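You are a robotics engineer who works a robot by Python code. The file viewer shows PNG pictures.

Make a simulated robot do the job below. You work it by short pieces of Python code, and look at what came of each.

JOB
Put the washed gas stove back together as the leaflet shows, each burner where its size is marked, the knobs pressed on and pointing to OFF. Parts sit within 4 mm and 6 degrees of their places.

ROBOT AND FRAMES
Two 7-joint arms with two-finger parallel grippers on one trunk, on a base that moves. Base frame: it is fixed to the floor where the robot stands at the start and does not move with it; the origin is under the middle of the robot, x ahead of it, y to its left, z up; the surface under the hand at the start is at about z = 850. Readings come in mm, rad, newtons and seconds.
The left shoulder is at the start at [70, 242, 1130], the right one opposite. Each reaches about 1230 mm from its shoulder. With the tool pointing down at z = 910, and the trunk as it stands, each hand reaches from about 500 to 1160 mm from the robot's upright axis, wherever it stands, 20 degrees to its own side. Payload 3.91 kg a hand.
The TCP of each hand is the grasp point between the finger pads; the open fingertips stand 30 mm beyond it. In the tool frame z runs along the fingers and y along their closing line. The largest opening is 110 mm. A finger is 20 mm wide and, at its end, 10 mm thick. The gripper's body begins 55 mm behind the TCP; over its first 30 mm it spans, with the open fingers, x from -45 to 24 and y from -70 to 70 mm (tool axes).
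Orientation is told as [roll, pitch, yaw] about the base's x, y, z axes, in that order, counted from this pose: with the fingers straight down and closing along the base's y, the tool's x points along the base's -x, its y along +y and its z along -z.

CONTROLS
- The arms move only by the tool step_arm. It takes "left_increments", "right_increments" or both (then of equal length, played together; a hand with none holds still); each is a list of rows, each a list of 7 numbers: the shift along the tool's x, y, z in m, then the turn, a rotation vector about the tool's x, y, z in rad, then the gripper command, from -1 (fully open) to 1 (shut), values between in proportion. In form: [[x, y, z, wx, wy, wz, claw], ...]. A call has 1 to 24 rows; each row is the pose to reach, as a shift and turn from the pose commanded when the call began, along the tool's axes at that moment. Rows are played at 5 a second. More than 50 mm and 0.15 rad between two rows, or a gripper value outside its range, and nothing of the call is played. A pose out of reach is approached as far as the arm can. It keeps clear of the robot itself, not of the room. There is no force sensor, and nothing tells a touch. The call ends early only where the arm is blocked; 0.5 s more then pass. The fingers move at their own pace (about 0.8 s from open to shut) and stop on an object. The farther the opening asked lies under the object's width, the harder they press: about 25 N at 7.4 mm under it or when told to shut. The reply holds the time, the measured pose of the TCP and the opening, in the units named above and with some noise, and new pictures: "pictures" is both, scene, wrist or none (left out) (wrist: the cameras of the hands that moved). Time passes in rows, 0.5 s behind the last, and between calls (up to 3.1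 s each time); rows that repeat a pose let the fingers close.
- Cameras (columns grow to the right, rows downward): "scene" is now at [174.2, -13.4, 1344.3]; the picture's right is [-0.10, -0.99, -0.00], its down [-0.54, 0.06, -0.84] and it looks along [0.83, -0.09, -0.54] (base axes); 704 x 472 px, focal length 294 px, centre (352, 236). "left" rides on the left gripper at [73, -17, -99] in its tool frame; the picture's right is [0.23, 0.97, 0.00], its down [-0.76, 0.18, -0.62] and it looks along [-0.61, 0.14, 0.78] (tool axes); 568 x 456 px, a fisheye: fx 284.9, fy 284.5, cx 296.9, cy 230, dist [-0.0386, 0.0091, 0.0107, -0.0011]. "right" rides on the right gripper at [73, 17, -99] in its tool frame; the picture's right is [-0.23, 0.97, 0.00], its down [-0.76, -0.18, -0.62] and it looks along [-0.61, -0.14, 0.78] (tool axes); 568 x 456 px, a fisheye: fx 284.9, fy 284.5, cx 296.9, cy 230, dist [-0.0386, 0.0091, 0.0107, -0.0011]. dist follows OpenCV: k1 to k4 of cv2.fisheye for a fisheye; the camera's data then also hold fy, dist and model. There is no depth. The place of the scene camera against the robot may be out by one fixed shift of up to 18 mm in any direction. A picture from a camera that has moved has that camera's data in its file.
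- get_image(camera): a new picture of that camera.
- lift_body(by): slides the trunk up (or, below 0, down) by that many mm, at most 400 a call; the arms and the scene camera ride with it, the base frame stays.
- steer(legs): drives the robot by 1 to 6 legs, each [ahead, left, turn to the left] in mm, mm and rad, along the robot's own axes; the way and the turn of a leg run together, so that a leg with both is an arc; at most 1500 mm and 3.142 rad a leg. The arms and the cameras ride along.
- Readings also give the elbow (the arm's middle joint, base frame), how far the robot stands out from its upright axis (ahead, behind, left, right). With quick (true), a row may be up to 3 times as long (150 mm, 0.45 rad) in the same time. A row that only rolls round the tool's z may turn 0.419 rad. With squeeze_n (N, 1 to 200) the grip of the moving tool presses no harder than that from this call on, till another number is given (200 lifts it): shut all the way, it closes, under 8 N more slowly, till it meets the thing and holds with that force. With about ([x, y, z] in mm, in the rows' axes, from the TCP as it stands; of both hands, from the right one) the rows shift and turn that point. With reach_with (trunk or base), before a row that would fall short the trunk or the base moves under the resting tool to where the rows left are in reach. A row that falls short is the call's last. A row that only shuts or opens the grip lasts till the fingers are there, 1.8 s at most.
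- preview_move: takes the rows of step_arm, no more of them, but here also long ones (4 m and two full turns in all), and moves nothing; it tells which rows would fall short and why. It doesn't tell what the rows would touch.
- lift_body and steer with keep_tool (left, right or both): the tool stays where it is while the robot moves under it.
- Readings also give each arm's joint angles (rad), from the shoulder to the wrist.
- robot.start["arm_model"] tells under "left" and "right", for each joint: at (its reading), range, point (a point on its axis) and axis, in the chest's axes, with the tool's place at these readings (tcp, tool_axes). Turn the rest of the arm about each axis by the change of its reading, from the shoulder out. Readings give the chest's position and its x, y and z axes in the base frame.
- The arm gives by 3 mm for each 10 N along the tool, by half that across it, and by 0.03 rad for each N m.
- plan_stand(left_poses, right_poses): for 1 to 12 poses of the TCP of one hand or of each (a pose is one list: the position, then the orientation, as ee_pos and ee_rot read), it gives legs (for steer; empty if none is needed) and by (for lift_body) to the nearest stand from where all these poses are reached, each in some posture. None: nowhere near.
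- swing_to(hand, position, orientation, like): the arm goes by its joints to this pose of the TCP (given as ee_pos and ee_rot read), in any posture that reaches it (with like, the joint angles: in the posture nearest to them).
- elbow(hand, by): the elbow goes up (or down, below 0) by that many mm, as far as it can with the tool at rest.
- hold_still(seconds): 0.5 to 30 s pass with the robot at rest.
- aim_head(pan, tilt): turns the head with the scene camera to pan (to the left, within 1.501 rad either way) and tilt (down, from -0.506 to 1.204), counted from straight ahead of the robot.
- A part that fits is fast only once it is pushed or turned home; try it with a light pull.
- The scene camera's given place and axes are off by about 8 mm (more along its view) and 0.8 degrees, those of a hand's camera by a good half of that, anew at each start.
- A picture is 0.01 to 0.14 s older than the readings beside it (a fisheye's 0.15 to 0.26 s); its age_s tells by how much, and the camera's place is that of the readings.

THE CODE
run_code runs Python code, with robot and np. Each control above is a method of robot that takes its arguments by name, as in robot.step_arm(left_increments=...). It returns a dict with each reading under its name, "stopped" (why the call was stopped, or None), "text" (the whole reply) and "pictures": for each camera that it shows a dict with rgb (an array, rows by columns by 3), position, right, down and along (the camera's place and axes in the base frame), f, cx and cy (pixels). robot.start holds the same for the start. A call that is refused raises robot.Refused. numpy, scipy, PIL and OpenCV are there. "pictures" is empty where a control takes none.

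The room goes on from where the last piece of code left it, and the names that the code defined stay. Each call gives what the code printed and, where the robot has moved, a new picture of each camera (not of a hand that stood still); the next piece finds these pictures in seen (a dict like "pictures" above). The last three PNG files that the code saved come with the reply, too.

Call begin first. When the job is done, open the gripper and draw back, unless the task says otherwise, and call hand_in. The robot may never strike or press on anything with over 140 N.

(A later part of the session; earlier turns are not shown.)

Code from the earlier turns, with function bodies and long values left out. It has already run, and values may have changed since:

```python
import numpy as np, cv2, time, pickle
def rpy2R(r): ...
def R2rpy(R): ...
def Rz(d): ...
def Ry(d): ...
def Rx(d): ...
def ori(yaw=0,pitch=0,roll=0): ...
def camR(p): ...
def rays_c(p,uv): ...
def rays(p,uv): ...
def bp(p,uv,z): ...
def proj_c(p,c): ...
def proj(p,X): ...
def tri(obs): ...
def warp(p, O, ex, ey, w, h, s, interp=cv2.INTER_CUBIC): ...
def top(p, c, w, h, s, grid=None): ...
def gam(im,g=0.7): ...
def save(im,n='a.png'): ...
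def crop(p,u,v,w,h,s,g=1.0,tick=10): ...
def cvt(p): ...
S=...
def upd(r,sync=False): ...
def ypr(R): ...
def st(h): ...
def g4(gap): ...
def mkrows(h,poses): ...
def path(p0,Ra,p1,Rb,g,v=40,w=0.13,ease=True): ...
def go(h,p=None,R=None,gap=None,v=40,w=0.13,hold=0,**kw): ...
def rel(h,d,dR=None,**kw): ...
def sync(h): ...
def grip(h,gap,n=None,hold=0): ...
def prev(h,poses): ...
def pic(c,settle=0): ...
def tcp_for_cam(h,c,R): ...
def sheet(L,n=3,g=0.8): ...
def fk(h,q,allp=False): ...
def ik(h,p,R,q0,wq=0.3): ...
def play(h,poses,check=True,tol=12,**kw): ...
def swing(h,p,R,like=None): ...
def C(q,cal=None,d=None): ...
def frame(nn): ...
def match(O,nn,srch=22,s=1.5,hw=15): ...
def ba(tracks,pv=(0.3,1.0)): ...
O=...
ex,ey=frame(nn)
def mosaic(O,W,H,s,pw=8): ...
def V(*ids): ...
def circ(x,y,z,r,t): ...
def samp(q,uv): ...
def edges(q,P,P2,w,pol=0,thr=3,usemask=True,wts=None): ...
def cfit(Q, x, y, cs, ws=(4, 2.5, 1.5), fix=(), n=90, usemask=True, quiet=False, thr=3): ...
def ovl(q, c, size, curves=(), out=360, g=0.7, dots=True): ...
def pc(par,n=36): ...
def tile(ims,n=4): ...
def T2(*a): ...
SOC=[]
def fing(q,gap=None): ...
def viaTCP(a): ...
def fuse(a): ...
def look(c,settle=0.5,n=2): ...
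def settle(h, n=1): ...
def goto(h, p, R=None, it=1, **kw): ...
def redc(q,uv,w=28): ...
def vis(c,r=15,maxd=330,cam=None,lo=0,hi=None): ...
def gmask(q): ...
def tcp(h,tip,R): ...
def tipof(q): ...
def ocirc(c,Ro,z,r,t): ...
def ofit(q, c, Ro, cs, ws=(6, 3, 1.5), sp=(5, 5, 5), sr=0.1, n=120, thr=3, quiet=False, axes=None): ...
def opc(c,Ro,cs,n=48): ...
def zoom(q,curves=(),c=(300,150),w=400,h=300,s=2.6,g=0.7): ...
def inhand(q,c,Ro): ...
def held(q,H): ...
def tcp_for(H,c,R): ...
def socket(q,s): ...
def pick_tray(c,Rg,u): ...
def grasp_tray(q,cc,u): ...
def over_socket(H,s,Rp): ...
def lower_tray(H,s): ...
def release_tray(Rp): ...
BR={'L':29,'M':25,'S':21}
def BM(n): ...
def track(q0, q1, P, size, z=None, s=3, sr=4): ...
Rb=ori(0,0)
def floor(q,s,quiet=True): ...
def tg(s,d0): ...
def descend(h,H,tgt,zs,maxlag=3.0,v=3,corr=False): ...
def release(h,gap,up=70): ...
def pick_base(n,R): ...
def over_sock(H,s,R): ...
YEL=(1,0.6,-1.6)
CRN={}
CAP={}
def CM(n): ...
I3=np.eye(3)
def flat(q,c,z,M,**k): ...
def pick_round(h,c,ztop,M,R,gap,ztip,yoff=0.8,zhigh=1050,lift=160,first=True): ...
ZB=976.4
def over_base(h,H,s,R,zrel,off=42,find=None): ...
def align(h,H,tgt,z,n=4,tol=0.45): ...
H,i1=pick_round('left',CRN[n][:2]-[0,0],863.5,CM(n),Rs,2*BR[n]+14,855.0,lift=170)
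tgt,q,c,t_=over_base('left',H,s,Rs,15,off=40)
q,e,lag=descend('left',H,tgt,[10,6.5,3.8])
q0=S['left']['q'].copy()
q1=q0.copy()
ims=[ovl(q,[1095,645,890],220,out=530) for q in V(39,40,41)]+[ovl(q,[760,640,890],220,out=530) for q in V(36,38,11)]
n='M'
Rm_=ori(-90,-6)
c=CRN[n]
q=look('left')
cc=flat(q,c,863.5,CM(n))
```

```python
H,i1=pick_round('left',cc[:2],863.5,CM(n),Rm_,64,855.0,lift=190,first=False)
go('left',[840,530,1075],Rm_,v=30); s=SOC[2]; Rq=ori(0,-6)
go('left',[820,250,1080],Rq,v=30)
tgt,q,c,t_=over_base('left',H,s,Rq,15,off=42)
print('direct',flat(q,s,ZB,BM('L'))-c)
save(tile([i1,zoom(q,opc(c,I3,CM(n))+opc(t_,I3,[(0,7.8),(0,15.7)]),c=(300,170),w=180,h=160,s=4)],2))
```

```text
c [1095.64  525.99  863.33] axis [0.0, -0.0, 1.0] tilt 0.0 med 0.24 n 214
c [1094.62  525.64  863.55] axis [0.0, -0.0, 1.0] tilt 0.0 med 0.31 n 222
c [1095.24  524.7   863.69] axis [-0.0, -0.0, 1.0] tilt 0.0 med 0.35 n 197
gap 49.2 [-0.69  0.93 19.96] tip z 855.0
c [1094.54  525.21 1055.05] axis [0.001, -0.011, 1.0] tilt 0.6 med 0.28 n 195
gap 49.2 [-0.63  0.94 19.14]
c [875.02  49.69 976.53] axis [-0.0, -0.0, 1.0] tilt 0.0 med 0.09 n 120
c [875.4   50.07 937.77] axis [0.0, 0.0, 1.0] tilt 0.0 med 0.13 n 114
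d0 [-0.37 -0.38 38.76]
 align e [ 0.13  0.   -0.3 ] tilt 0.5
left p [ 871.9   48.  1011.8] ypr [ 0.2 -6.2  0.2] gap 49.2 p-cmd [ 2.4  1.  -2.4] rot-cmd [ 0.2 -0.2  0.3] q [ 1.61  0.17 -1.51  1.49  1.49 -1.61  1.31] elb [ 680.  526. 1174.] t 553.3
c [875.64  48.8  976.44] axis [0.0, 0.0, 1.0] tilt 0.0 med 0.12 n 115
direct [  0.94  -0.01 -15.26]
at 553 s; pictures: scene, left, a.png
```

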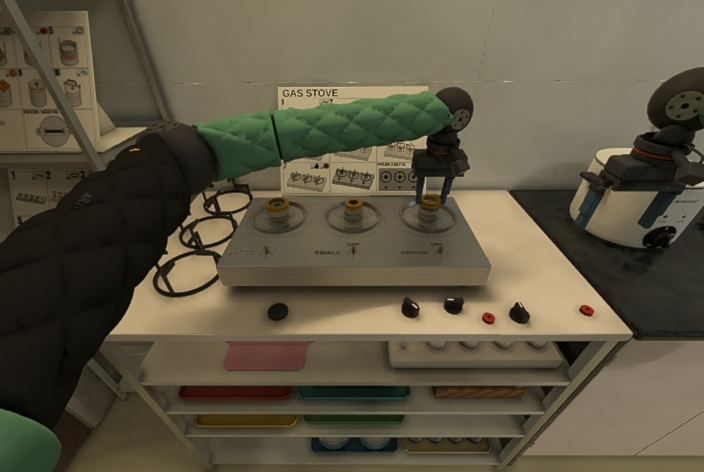

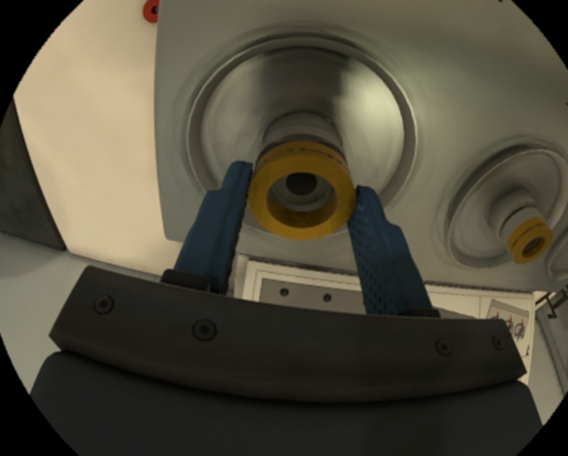

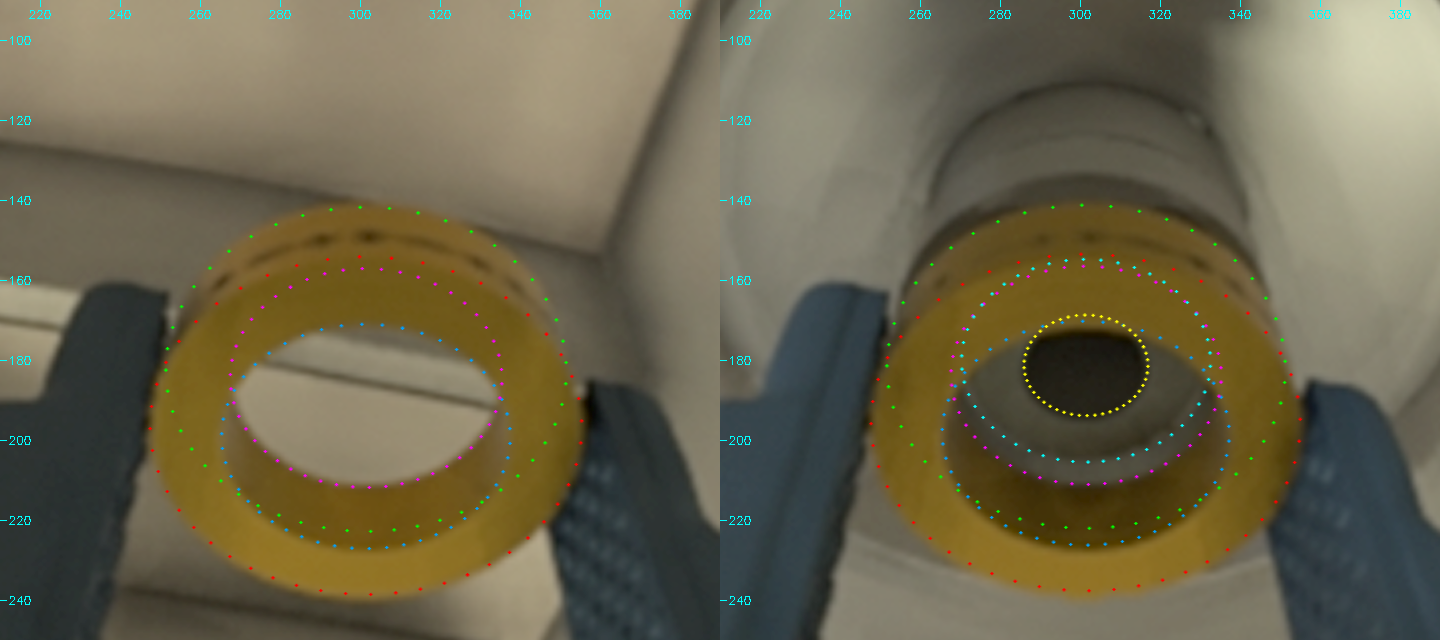

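```python
rel('left',[0.3,0,0])
q,e,lag=descend('left',H,tgt,[10,6.5,3.8])
assert e[2]<7.5
release('left',66,90)
ZC=982.3
def KM(n):
    r=BR[n]; return [(0,r,-1,1),(-5.4,r,1,1)]
def CT(n):
    r=BR[n]; return [(0,r-0.1,-1,-1,YEL),(0,r-8.4,1,1,YEL),(-11.7,r-0.3,1,-1,YEL)]
n='S'; s=SOC[1]
H,i1=pick_round('left',CAP[n][:2],861.0,KM(n),Rb,2*BR[n]+14,855.6,lift=170)
def over_crown(h,H,s,R,n):
    global q0
    u=-R[:,0]; off=BR[n]*2+2
    go(h,tcp_for(H,[s[0]+off*u[0]*0.5,s[1]+off*u[1]*0.5,1045],R),R,v=30)
    go(h,tcp_for(H,[s[0]+off*u[0]*0.8,s[1]+off*u[1]*0.8,ZC+22],R),R,v=12)
    q0=look(h); t0=flat(q0,s,ZB,BM('L')); t1=flat(q0,s,ZC,CT(n)); f0=floor(q0,s,False); d0=t1-f0; c,_=held(q0,H); print('d0',d0,t0-f0)
    im=zoom(q0,opc(t1,I3,CT(n)),c=(300,110),w=180,h=160,s=3)
    rel(h,np.r_[(t1-c)[:2],0],v=12)
    tgt=lambda q:np.r_[(floor(q,s)+d0)[:2],ZC]
    q,c,Ro,t_=align(h,H,tgt,12.5,n=5,tol=0.45); st(h)
    return tgt,[im,zoom(q,opc(c,I3,KM(n))+opc(t_,I3,[(0,BR[n]),(-11.7,BR[n])]),c=(300,170),w=180,h=160,s=3)]
tgt,ims=over_crown('left',H,s,Rb,n)
save(tile([cv2.resize(i1,(540,480))]+ims,3))
```

```text
want 10.0 rel [0.4  0.08 9.89] lag -0.1 gap 49.2 tilt 0.6
 want 6.5 rel [-0.18 -0.1   5.78] lag -0.7 gap 49.2 tilt 0.5
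 want 3.8 rel [-0.11 -0.12  5.65] lag 1.8 gap 49.2 tilt 0.5
c [635.95 396.42 861.19] axis [-0.0, -0.0, 1.0] tilt 0.0 med 0.15 n 112
c [637.1  396.43 861.33] axis [-0.0, -0.0, 1.0] tilt 0.0 med 0.27 n 112
c [636.32 396.8  861.21] axis [-0.0, -0.0, 1.0] tilt 0.0 med 0.38 n 83
gap 41.9 [ 0.58  0.68 22.53] tip z 855.1
c [ 635.05  396.   1031.17] axis [-0.017, -0.002, 1.0] tilt 1.0 med 0.20 n 85
gap 41.9 [ 0.96  0.8  22.2 ]
c [874.24 239.32 976.52] axis [-0.0, -0.0, 1.0] tilt 0.0 med 0.13 n 120
c [874.97 239.26 982.06] axis [-0.0, -0.0, 1.0] tilt 0.0 med 0.32 n 138
c [876.   240.79 938.15] axis [0.0, -0.0, 1.0] tilt 0.0 med 0.15 n 129
d0 [-1.03 -1.53 43.91] [-1.75 -1.47 38.38]
 align e [-0.37 -0.38 -7.8 ] tilt 0.0
 align e [-0.23 -0.34 -0.46] tilt 0.0
left p [ 875.   238.8 1018. ] ypr [-0.   0.1  0.5] gap 41.9 p-cmd [ 1.6  1.9 -1. ] rot-cmd [ 0.5  0.1 -0. ] q [ 1.57  0.47 -1.45  1.64  1.57 -1.7   1.17] elb [ 640.  681. 1155.] t 585.2
at 585 s; pictures: scene, left, a.png
```

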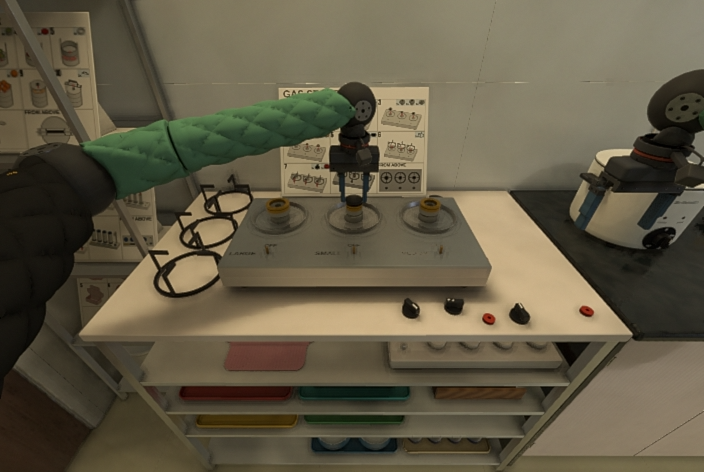

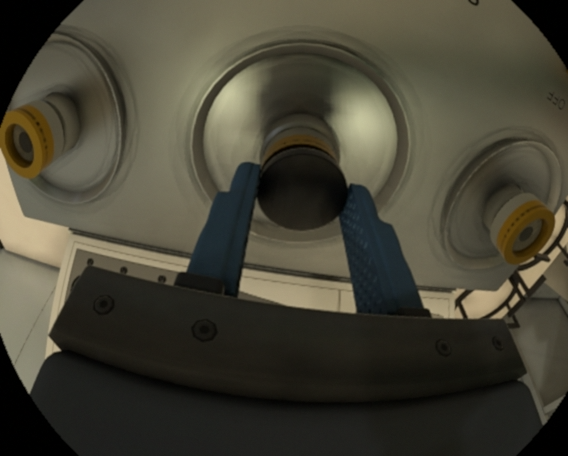

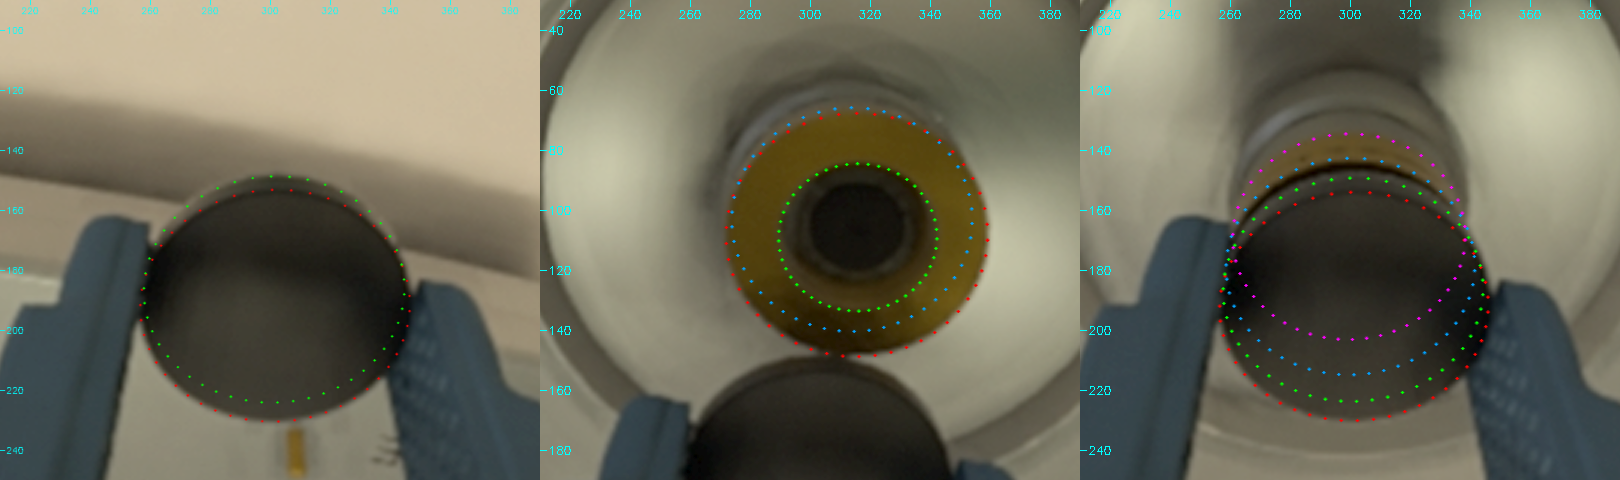

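```python
rel('left',[-0.15,-0.2,0])
q,e,lag=descend('left',H,tgt,[8,6,3.8])
assert e[2]<7.3
release('left',56,90)
go('left',[780,330,1060],ori(-20,-20),gap=110); a=look('left')
save(tile([ovl(a,[*SOC[i][:2],970],90,[circ(*SOC[i][:2],z,r,np.linspace(0,6.28,30)) for z,r in((ZC+5.4*(i==1),BR['LSM'[i]]),)],out=500) for i in(0,1)],2))
go('left',[700,600,1080],ori(0,0))
```

```text
want 8.0 rel [ 0.12 -0.35  7.38] lag -0.6 gap 41.9 tilt 0.0
 want 6.0 rel [ 0.21 -0.46  7.17] lag 1.2 gap 41.9 tilt 0.2
 want 3.8 rel [ 0.23 -0.5   7.07] lag 3.3 gap 41.8 tilt 0.2
at 599 s; pictures: scene, left, a.png
```

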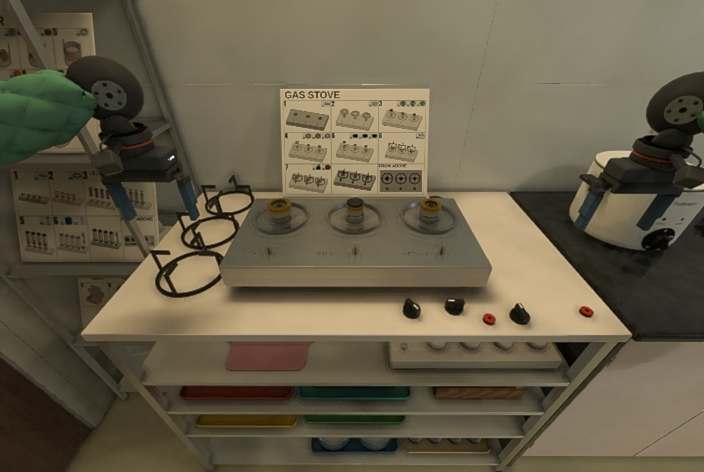

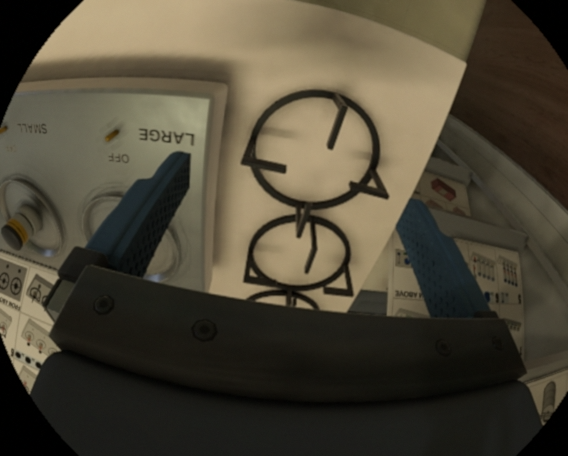

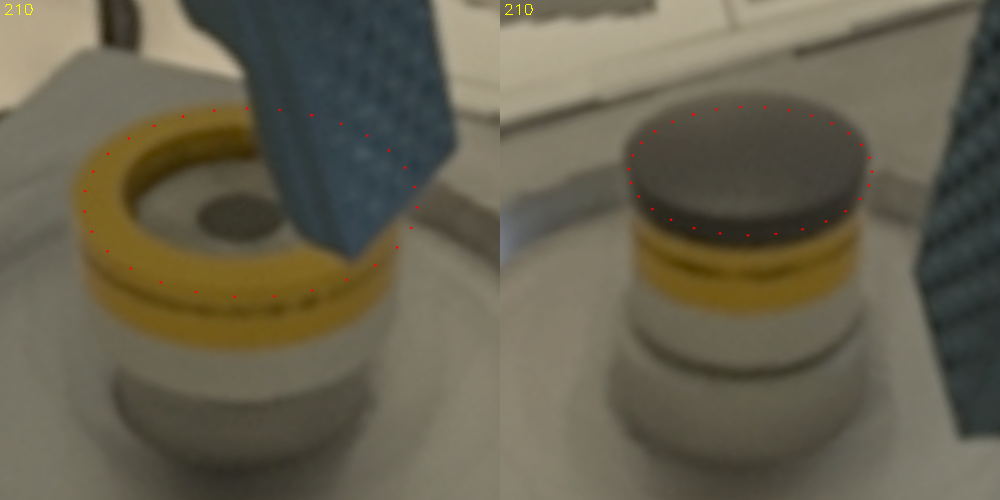

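```python
go('right',[760,0,1060],ori(0,-20),gap=110)
go('right',[810,190,1020],ori(0,-45)); a=look('right'); st('right')
go('right',[800,290,1020],ori(-10,-45)); b=look('right')
go('right',[760,100,1060],ori(0,-20))
def lv(i,zs): return [circ(*SOC[i][:2],z,BR['LSM'[i]],np.linspace(0,6.28,30)) for z in zs]
save(tile([ovl(q,[*SOC[i][:2],970],80,lv(i,(956,970.3,982.3,988)),out=530) for q,i in((a,1),(b,1),(b,0),(a,2))],2))
```

```text
right p [ 809.   189.8 1021.4] ypr [  0.  -45.   -0.1] gap 109.7 p-cmd [-1.  -0.2  1.4] rot-cmd [-0.1 -0.  -0.1] q [ 1.43  0.63 -1.4   2.15  0.73 -1.62  1.43] elb [ 597. -302. 1096.] t 603.9
at 608 s; pictures: scene, right, a.png
```

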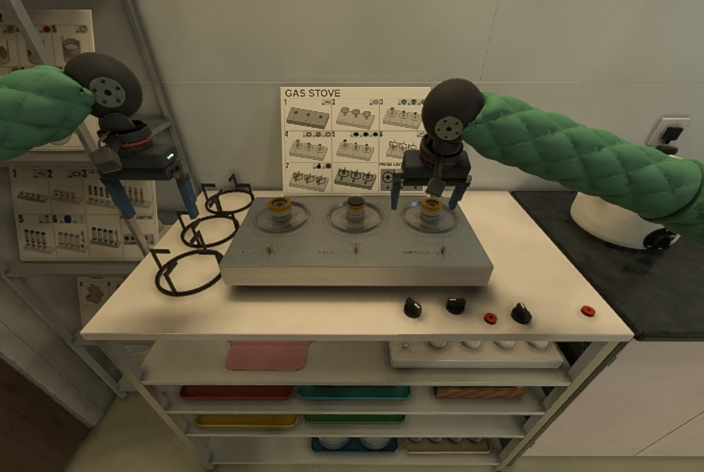

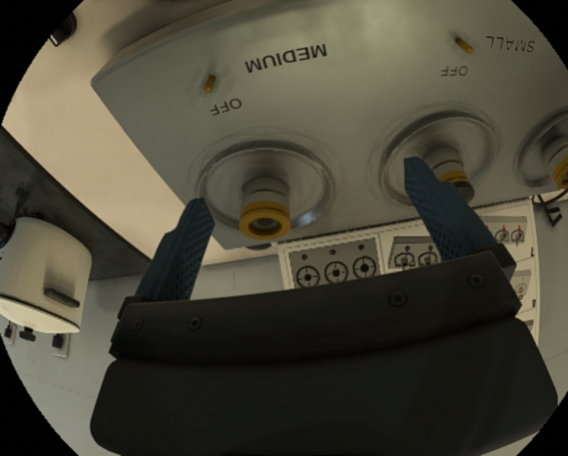

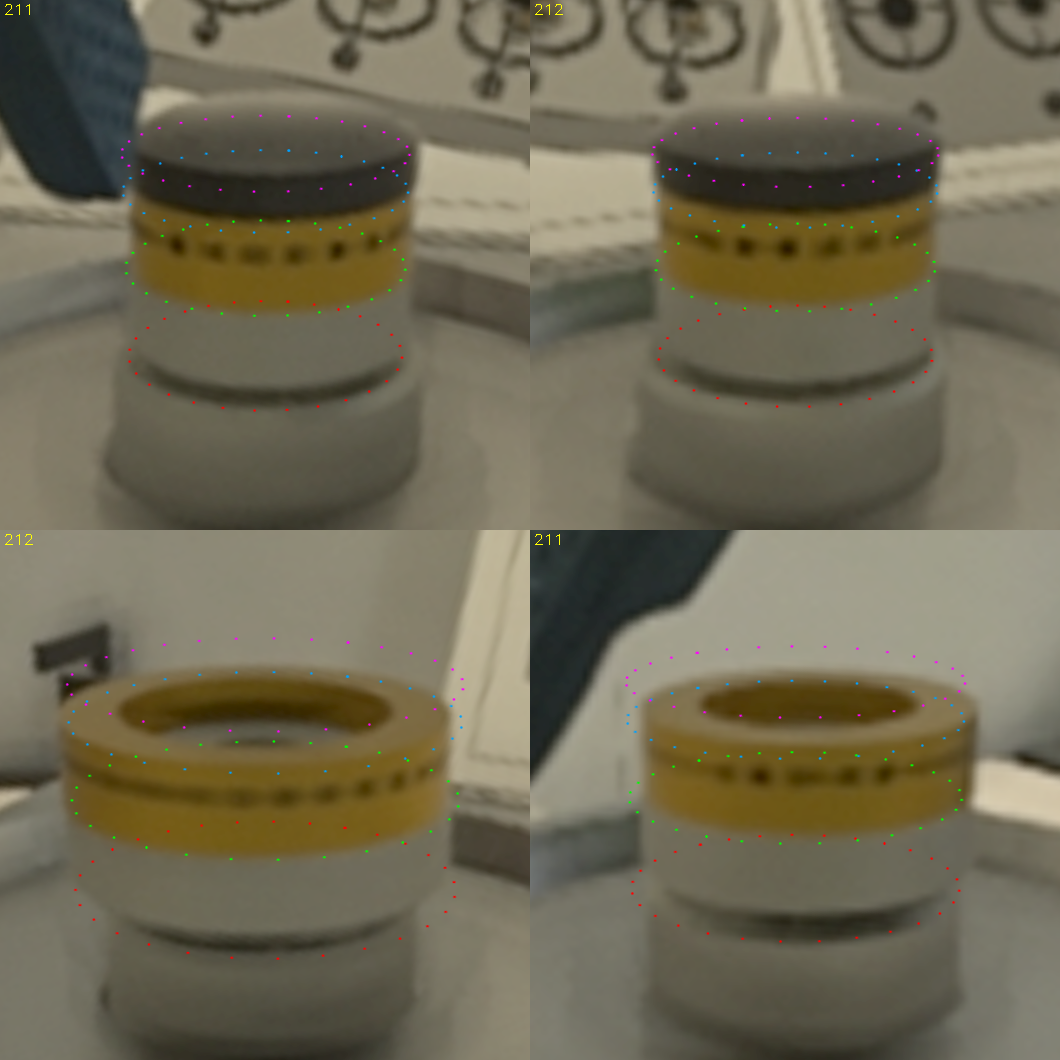

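```python
ZC=983.6
Rk=ori(90,-12)
go('right',[850,-130,1060],ori(30,-12),gap=70)
go('right',[1070,-80,1010],Rk); st('right'); a=look('right')
cl=flat(a,CAP['L'],861.3,KM('L')); cm=flat(a,CAP['M'],861.3,KM('M'))
save(gam(top(a,[1080,-40,852],240,260,3.5,20)))
```

```text
right p [1069.2  -79.9 1011.1] ypr [ 90.  -12.3  -0.1] gap 69.9 p-cmd [-0.8  0.1  1.1] rot-cmd [ 0.3 -0.1  0. ] q [ 1.44  0.61 -1.19  1.1   1.52 -1.68 -1.1 ] elb [ 601. -297. 1108.] t 613.1
c [1108.44  -36.06  861.47] axis [-0.0, -0.0, 1.0] tilt 0.0 med 0.22 n 112
c [1030.12  -21.29  861.39] axis [0.0, -0.0, 1.0] tilt 0.0 med 0.19 n 113
at 614 s; pictures: scene, right, a.png
```

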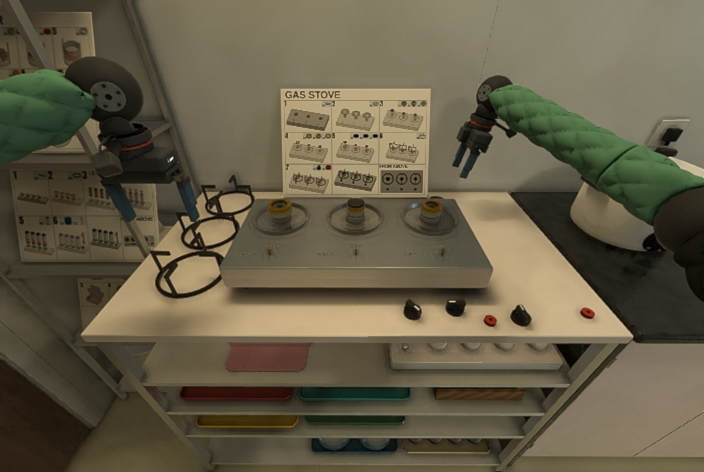

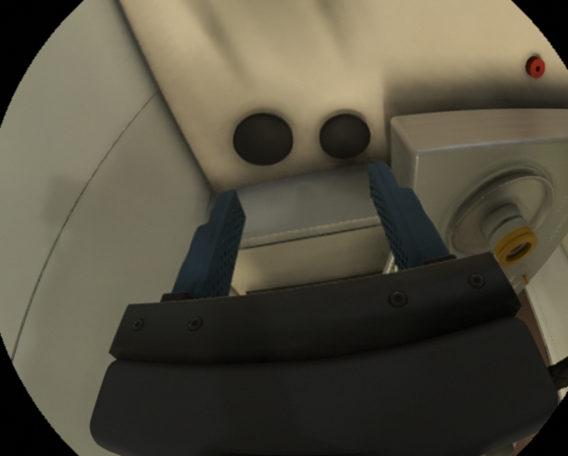

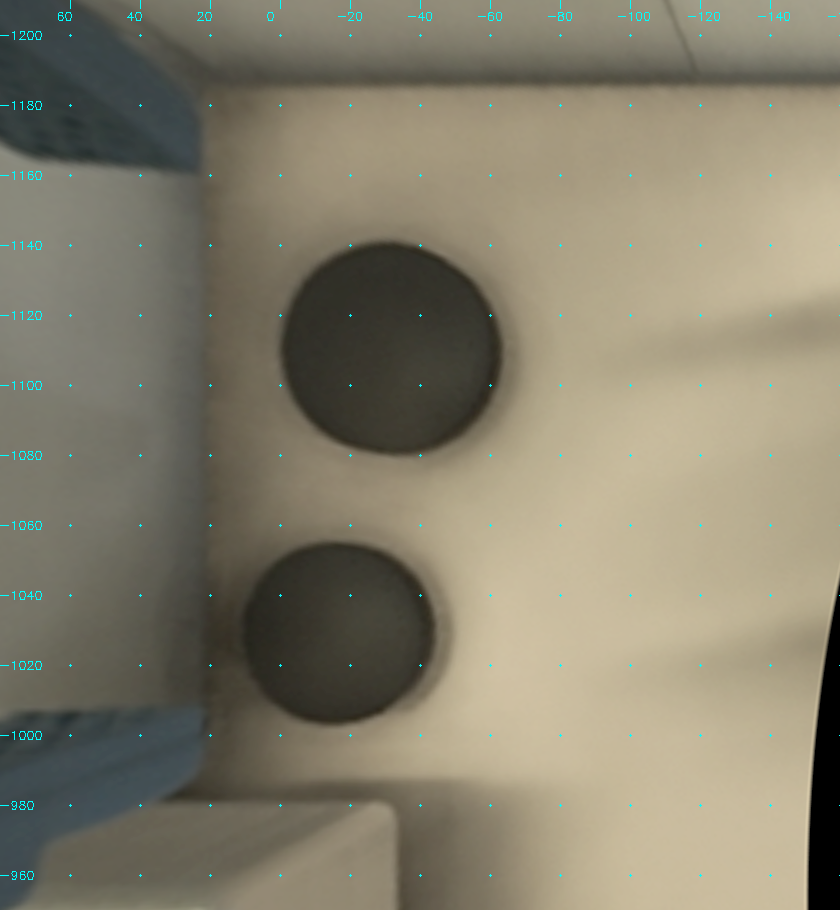

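```python
n='L'; s=SOC[0]
H,i1=pick_round('right',cl[:2],861.3,KM(n),Rk,68,856.0,yoff=0.5,lift=185,first=False)
go('right',[850,-80,1070],ori(45,-12),v=30); Rq=ori(20,-12)
go('left',[660,720,1100],ori(0,0))
go('right',[820,250,1080],Rq,v=30)
def CT(n):
    r=BR[n]; return [(0,r-0.1,-1,-1,YEL),(0,r-8.4,1,1,YEL),(-13,r-0.3,1,-1,YEL)]
tgt,ims=over_crown('right',H,s,Rq,n)
save(tile([cv2.resize(i1,(540,480))]+ims,3))
```

```text
c [1108.74  -37.25  861.58] axis [-0.0, -0.0, 1.0] tilt 0.0 med 0.28 n 112
c [1108.19  -36.99  861.77] axis [-0.0, -0.0, 1.0] tilt 0.0 med 0.31 n 112
c [1108.99  -36.36  861.64] axis [-0.0, -0.0, 1.0] tilt 0.0 med 0.33 n 87
gap 57.7 [-0.74  0.43 22.62] tip z 856.0
c [1108.94  -37.13 1046.7 ] axis [-0.011, -0.009, 1.0] tilt 0.8 med 0.14 n 90
gap 57.7 [-0.29  0.12 22.24]
c [873.27 429.07 976.49] axis [-0.0, -0.0, 1.0] tilt 0.0 med 0.11 n 120
c [872.74 429.37 983.33] axis [0.0, -0.0, 1.0] tilt 0.0 med 0.37 n 134
c [873.32 429.07 937.95] axis [0.0, -0.0, 1.0] tilt 0.0 med 0.14 n 131
d0 [-0.57  0.29 45.38] [-0.05 -0.   38.54]
 align e [ -0.24  -0.09 -10.61] tilt 0.3
 align e [-0.25 -0.39 -0.83] tilt 0.2
 align e [ 0.54  0.53 -0.24] tilt 0.3
 align e [ 0.32 -0.51 -0.27] tilt 0.2
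 align e [ 0.27 -0.53 -0.21] tilt 0.3
right p [ 868.7  428.6 1018.5] ypr [ 20.1 -11.9   0.1] gap 57.7 p-cmd [-0.8  0.5  2.3] rot-cmd [0.  0.2 0.1] q [ 1.5   0.15 -1.35  1.52  1.31 -1.65  0.98] elb [ 681.  -62. 1113.] t 644.7
at 645 s; pictures: scene, right, left, a.png
```

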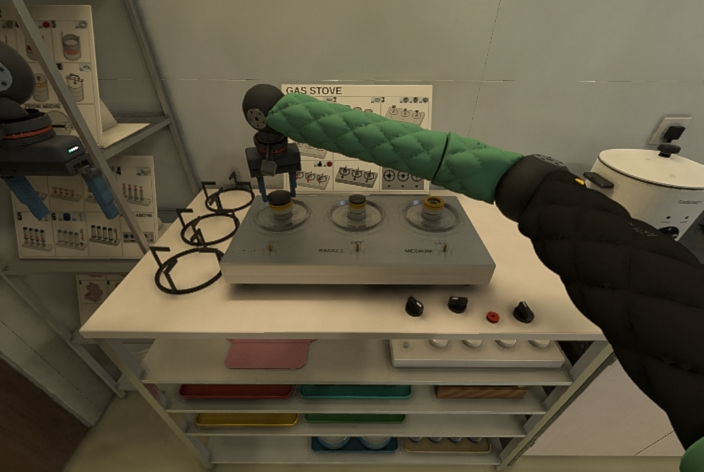

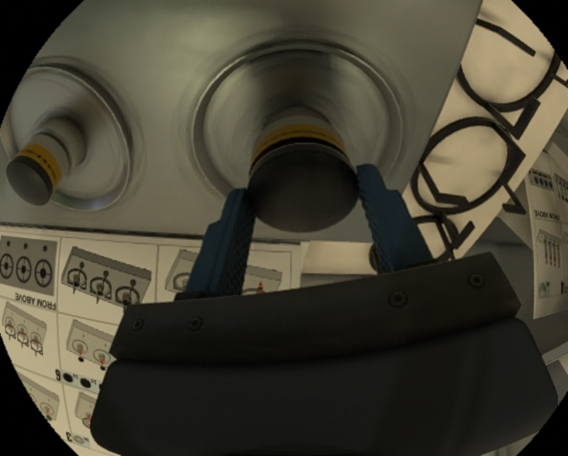

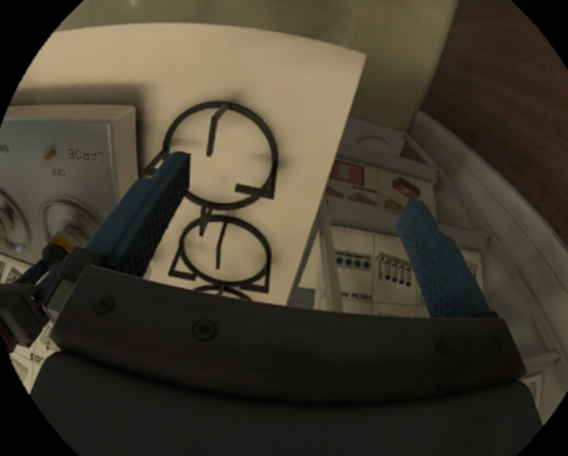

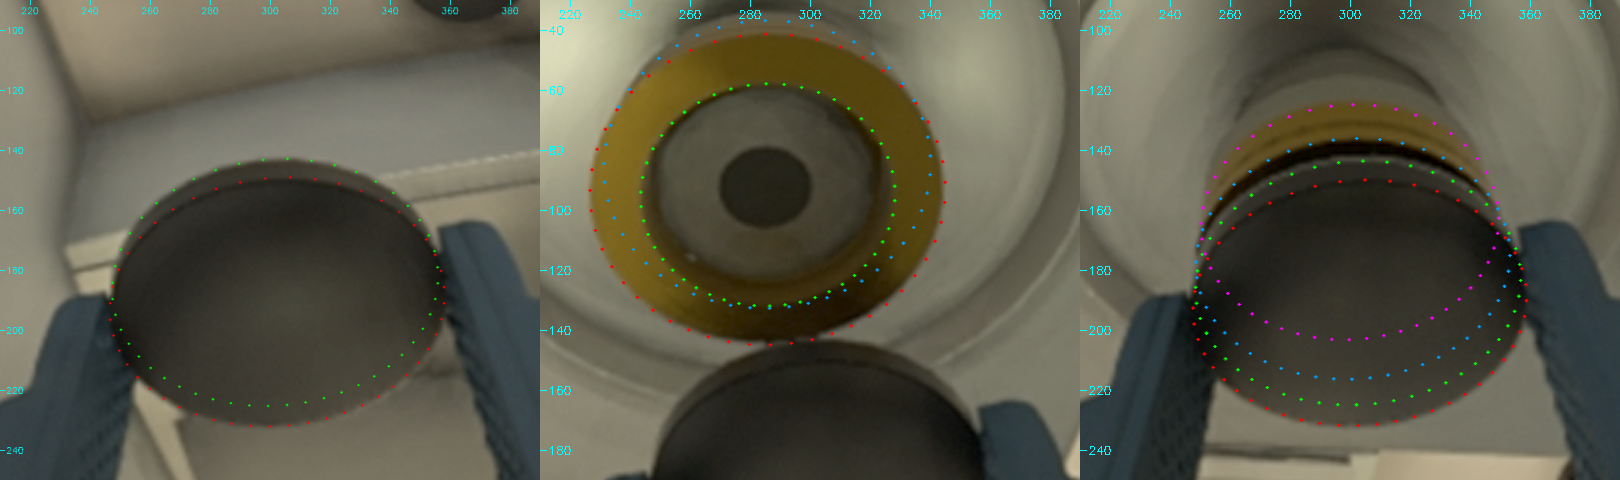

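```python
rel('right',[0.15,-0.3,0])
q,e,lag=descend('right',H,tgt,[8,6,4])
assert e[2]<7.3
release('right',72,90)
go('right',[820,0,1080],ori(30,-12),gap=0); go('right',[950,-110,1050],Rk)
go('right',tcp('right',[1031,-30,960],Rk),Rk,v=25)
goto('right',tcp('right',[1031,-22,900],Rk),Rk,v=15); st('right')
q=look('right'); cm=flat(q,cm,861.3,KM('M')); print(tipof(q))
```

```text
want 8.0 rel [ 0.56 -0.24  8.73] lag 0.7 gap 57.7 tilt 0.2
 want 6.0 rel [ 0.98 -0.24  5.48] lag -0.5 gap 57.7 tilt 0.2
 want 4.0 rel [ 0.46 -0.21  5.55] lag 1.5 gap 57.7 tilt 0.1
right p [1031.1  -26.9  927.6] ypr [ 89.7 -12.1  -0.4] gap 0.2 p-cmd [-0.6 -0.3  0.6] rot-cmd [ 0.3 -0.2 -0.2] q [ 1.36  0.64 -1.23  1.27  1.51 -1.59 -0.97] elb [ 588. -311. 1054.] t 664.3
c [1030.58  -21.49  861.46] axis [-0.0, -0.0, 1.0] tilt 0.0 med 0.29 n 89
[1031.09  -20.94  900.22]
at 665 s; pictures: scene, right
```

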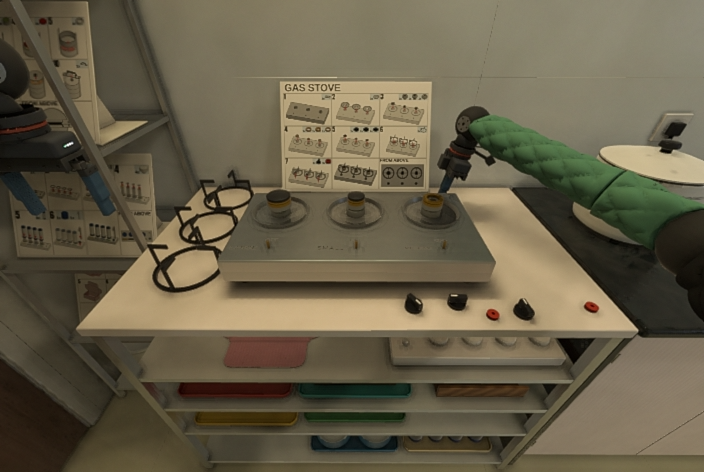

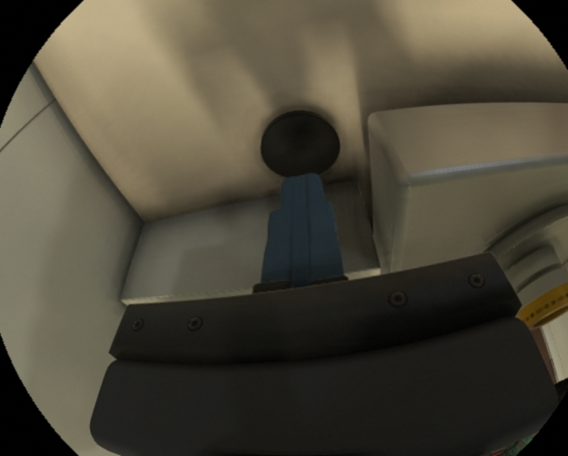

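```python
off=q['tp'][2]-S['right']['cp'][2]
rel('right',np.array([cm[0]+1,cm[1]+9,868])-tipof(q),v=8)
for i in range(5):
    q=look('right'); lag=q['tp'][2]-S['right']['cp'][2]-off; print(tipof(q),'lag %.1f'%lag)
    if lag>1.6: break
    rel('right',[0,0,-1.5])
rel('right',[10,-15,0],v=4)
q=look('right'); print(tipof(q)); i1=zoom(q,c=(300,170),w=200,h=160,s=3)
rel('right',[25,-40,0],v=5)
q=look('right'); print(tipof(q)); i2=zoom(q,c=(300,170),w=200,h=160,s=3)
rel('right',[0,0,60],v=15); grip('right',62)
save(tile([i1,i2],2))
```

```text
[1032.07  -13.2   868.76] lag 0.8
[1032.35  -13.54  867.16] lag 0.7
[1032.37  -13.56  866.98] lag 2.0
[1040.86  -27.81  866.62]
[1065.91  -67.07  866.98]
at 676 s; pictures: scene, right, a.png
```

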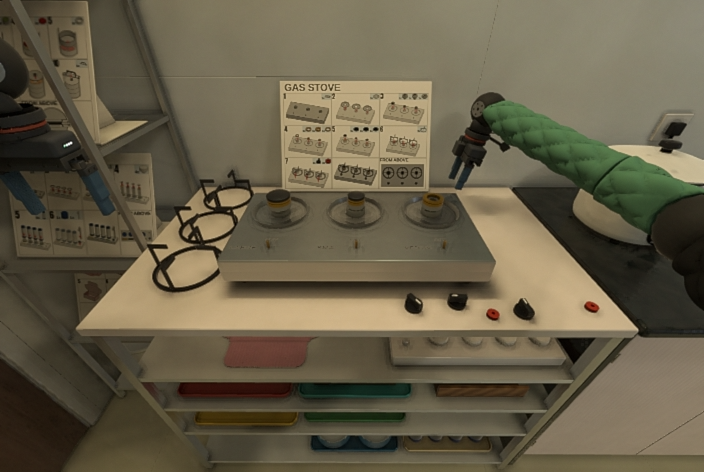

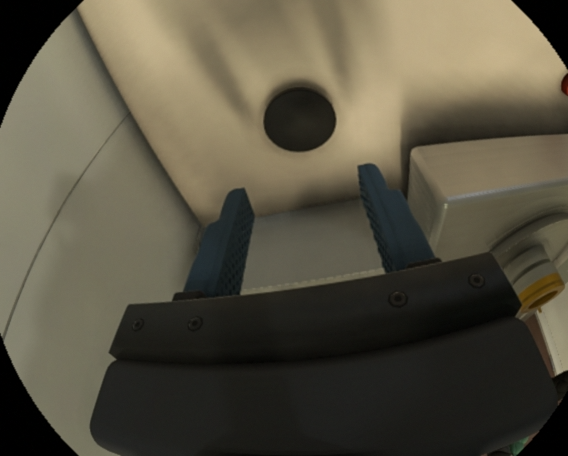

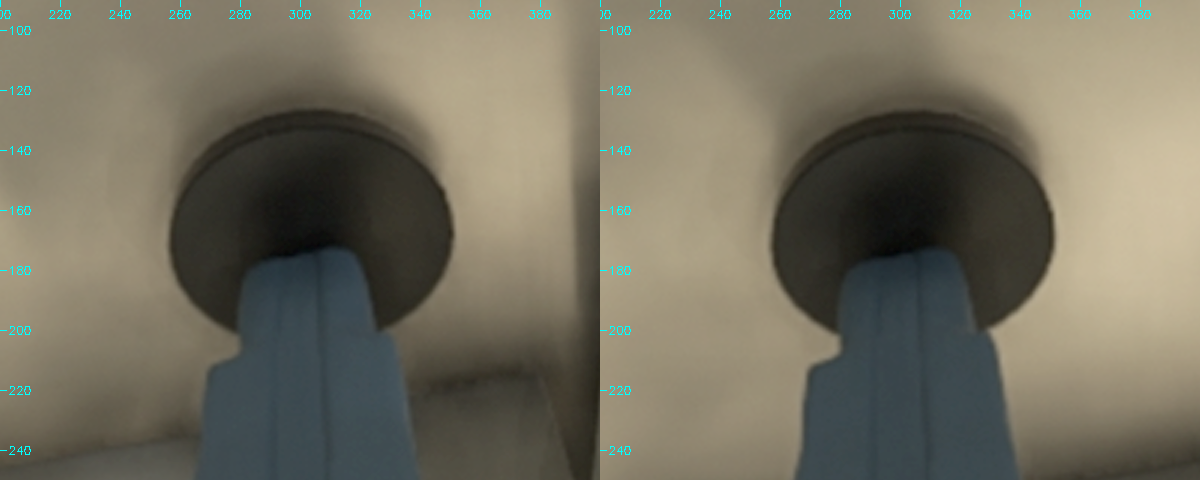

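```python
n='M'; s=SOC[2]
q=look('right'); cm=flat(q,bp(q,(300,119),859),861.3,KM('M'))
H,i1=pick_round('right',cm[:2],861.3,KM(n),Rk,62,856.0,yoff=0.5,lift=185,first=False)
go('right',[850,-100,1070],ori(45,-12),v=30); Rq=ori(0,-12)
tgt,ims=over_crown('right',H,s,Rq,n)
save(tile([cv2.resize(i1,(540,480))]+ims,3))
```

```text
c [1063.88  -74.05  861.52] axis [0.0, -0.0, 1.0] tilt 0.0 med 0.20 n 112
c [1064.14  -73.65  861.49] axis [-0.0, -0.0, 1.0] tilt 0.0 med 0.17 n 113
c [1063.21  -73.82  861.68] axis [-0.0, -0.0, 1.0] tilt 0.0 med 0.31 n 112
c [1064.13  -75.18  861.51] axis [-0.0, -0.0, 1.0] tilt 0.0 med 0.54 n 88
gap 49.9 [-1.99  0.15 22.91] tip z 855.9
c [1064.43  -75.86 1048.38] axis [-0.001, -0.024, 1.0] tilt 1.4 med 0.17 n 89
gap 49.9 [-1.91  0.27 22.3 ]
c [875.54  48.64 976.53] axis [-0.0, 0.0, 1.0] tilt 0.0 med 0.14 n 120
c [875.21  48.78 983.39] axis [0.0, -0.0, 1.0] tilt 0.0 med 0.35 n 145
c [875.8   49.07 937.85] axis [0.0, 0.0, 1.0] tilt 0.0 med 0.14 n 133
d0 [-0.59 -0.29 45.54] [-0.25 -0.43 38.68]
 align e [  0.89  -0.28 -10.54] tilt 0.5
 align e [ 0.2  -0.09  0.36] tilt 0.5
right p [ 867.9   47.9 1017.7] ypr [  0.3 -11.7  -0.1] gap 49.9 p-cmd [-0.6 -1.3  0.7] rot-cmd [-0.1  0.3  0.3] q [ 1.44  0.76 -1.25  1.85  1.35 -1.7   1.03] elb [ 557. -366. 1092.] t 698.6
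at 699 s; pictures: scene, right, a.png
```

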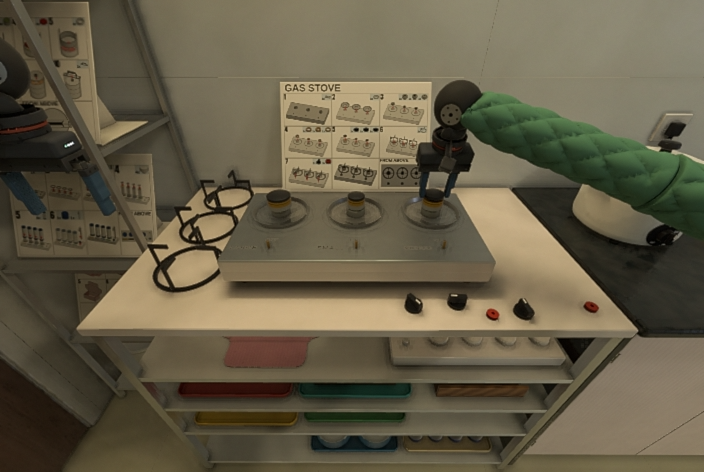

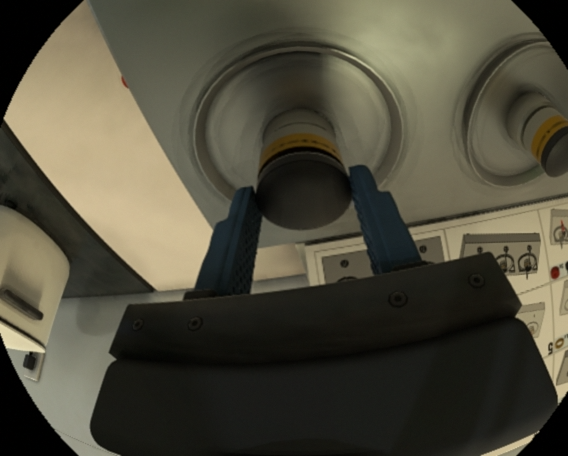

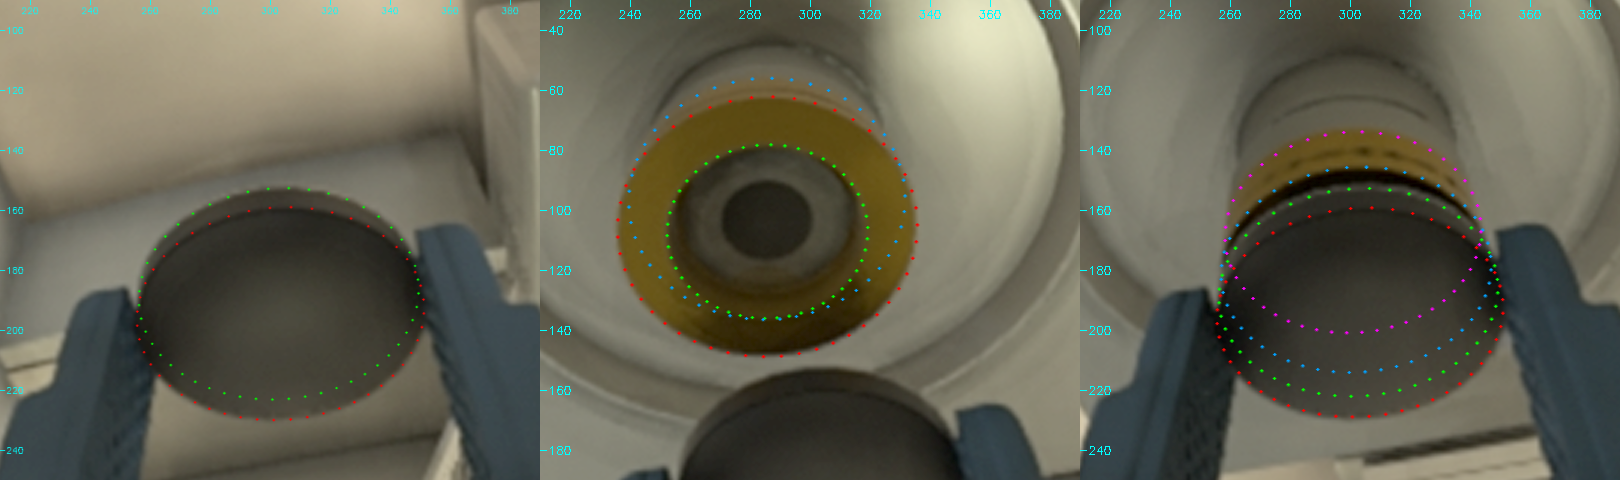

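```python
q,e,lag=descend('right',H,tgt,[8,6,4])
assert e[2]<7.3
release('right',64,90)
go('right',[800,49,1060],ori(0,-25),gap=110)
go('right',[800,49,1020],ori(0,-45)); a=look('right')
go('right',[800,239,1020],ori(0,-45)); b=look('right')
go('right',[800,400,1020],ori(5,-45)); c_=look('right')
go('right',[770,239,1040],ori(0,-10)); go('right',[760,239,975],ori(0,-5)); d_=look('right')
go('right',[735,239,975],ori(0,-30)); e_=look('right'); st('right')
go('right',[760,239,1040],ori(0,-10))
ims=[ovl(q,[*SOC[i][:2],970],80,lv(i,(970.5,983.6)),out=500) for q,i in((c_,0),(b,1),(a,2))]+[ovl(q,[735,239,946],40,out=500) for q in(d_,e_)]
save(tile(ims,3))
```

```text
want 8.0 rel [0.25 0.09 7.9 ] lag -0.1 gap 49.9 tilt 0.5
 want 6.0 rel [ 0.41 -0.1   6.14] lag 0.1 gap 49.9 tilt 0.5
 want 4.0 rel [-0.49 -0.39  6.03] lag 2.0 gap 49.9 tilt 0.4
right p [735.  238.4 976.6] ypr [ -0.  -30.1   0.1] gap 109.8 p-cmd [ 0.  -0.6  1.6] rot-cmd [ 0.  -0.1 -0. ] q [ 1.52  0.54 -1.48  2.17  1.04 -1.67  1.58] elb [ 621. -264. 1104.] t 720.8
at 723 s; pictures: scene, right, a.png
```

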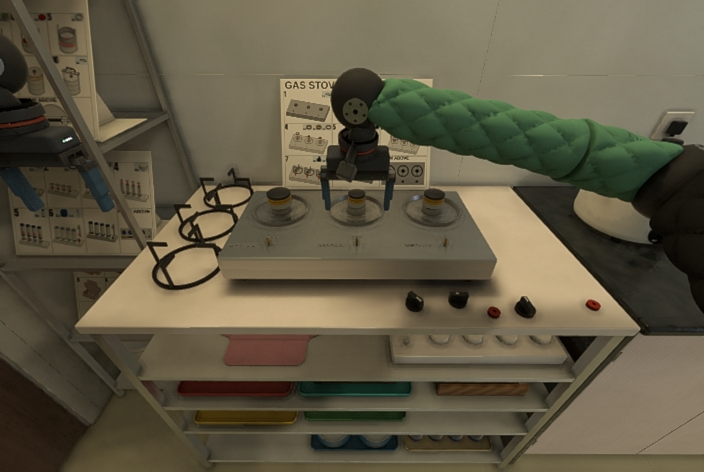

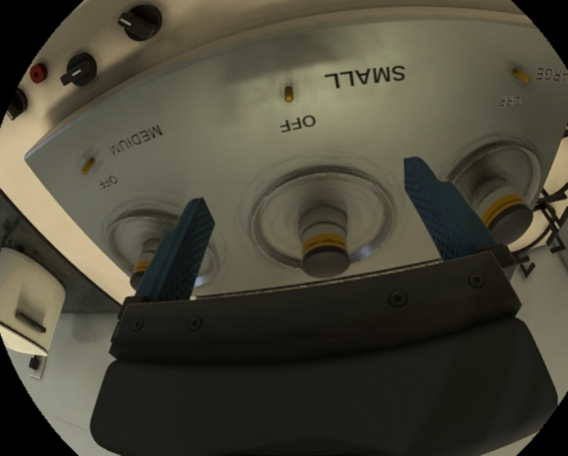

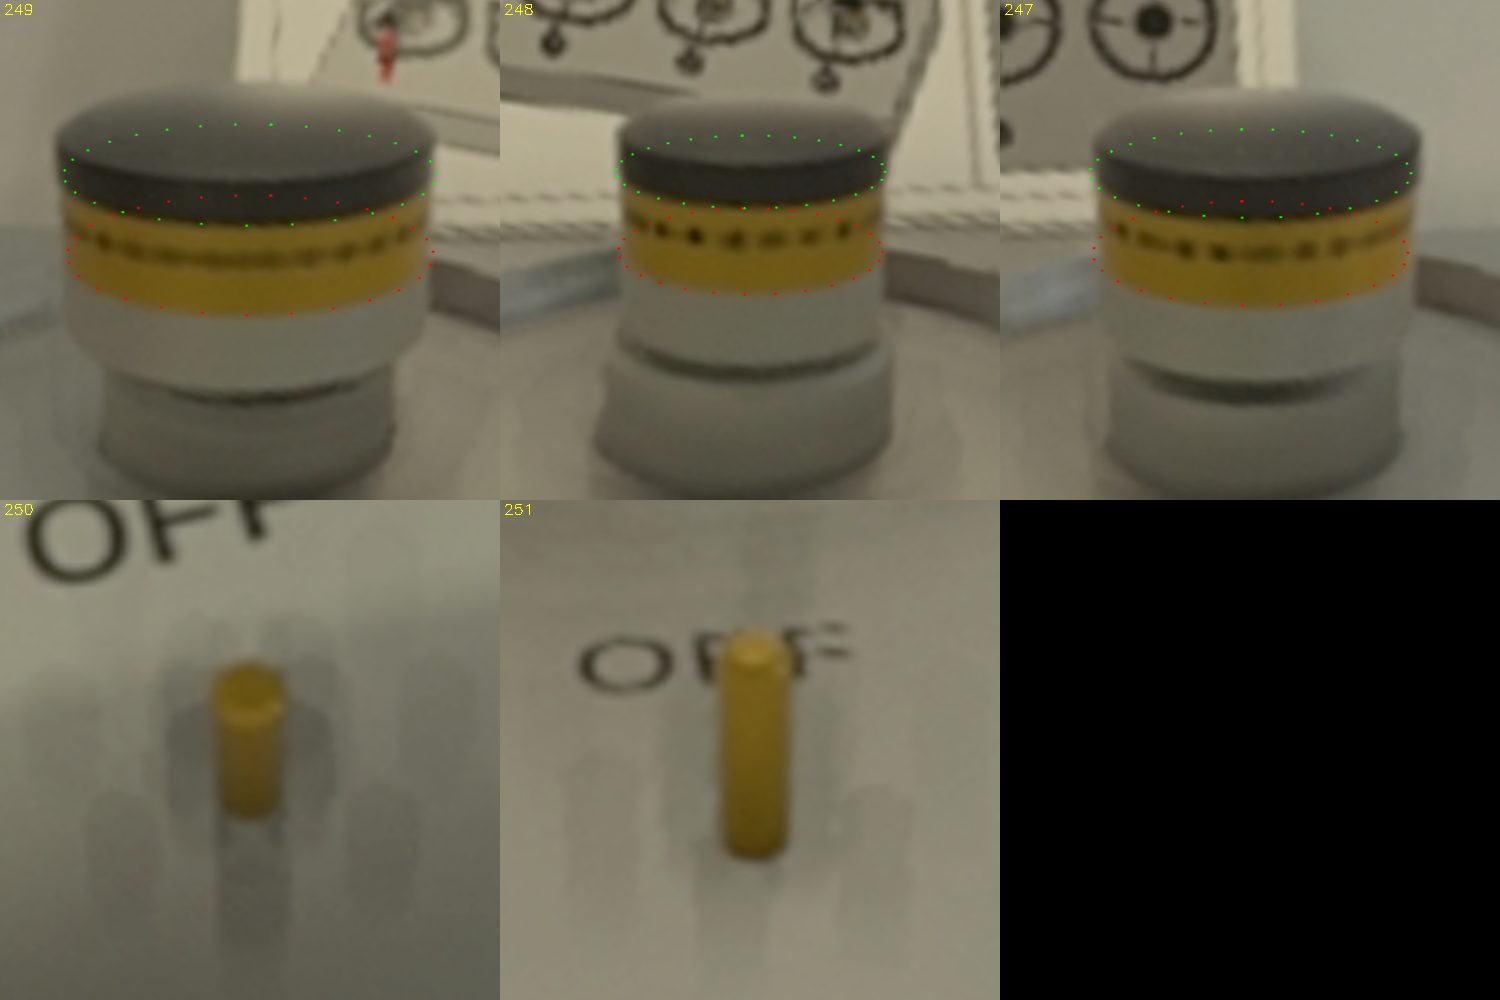

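```python
go('right',[800,-50,1080],ori(0,-10),gap=0)
go('right',[940,60,1070],ori(90,0)); go('right',[955,100,1035],ori(90,0),v=15); a=look('right',n=4)
go('right',[955,235,1035],ori(90,0),v=25); b=look('right',n=4)
go('right',[955,380,1040],ori(90,0),v=25); c_=look('right',n=4)
go('right',[900,300,1080],ori(70,0)); go('right',[720,-150,1080],ori(0,0))
def pan(q,px,py,w=140,h=95,s=6):
    im=warp(q,O+ex*(px-792)/3.3+ey*(py-577)/3.3,ex,ey,w,h,s).astype(np.float32); im=im+1.0*(im-cv2.GaussianBlur(im,(0,0),s*0.7)); return np.clip(im*1.3,0,255).astype(np.uint8)
save(tile([pan(c_,335,915),pan(b,780,915),pan(a,1222,915),pan(a,1222,630)],2))
```

```text
at 742 s; pictures: scene, right, a.png
```

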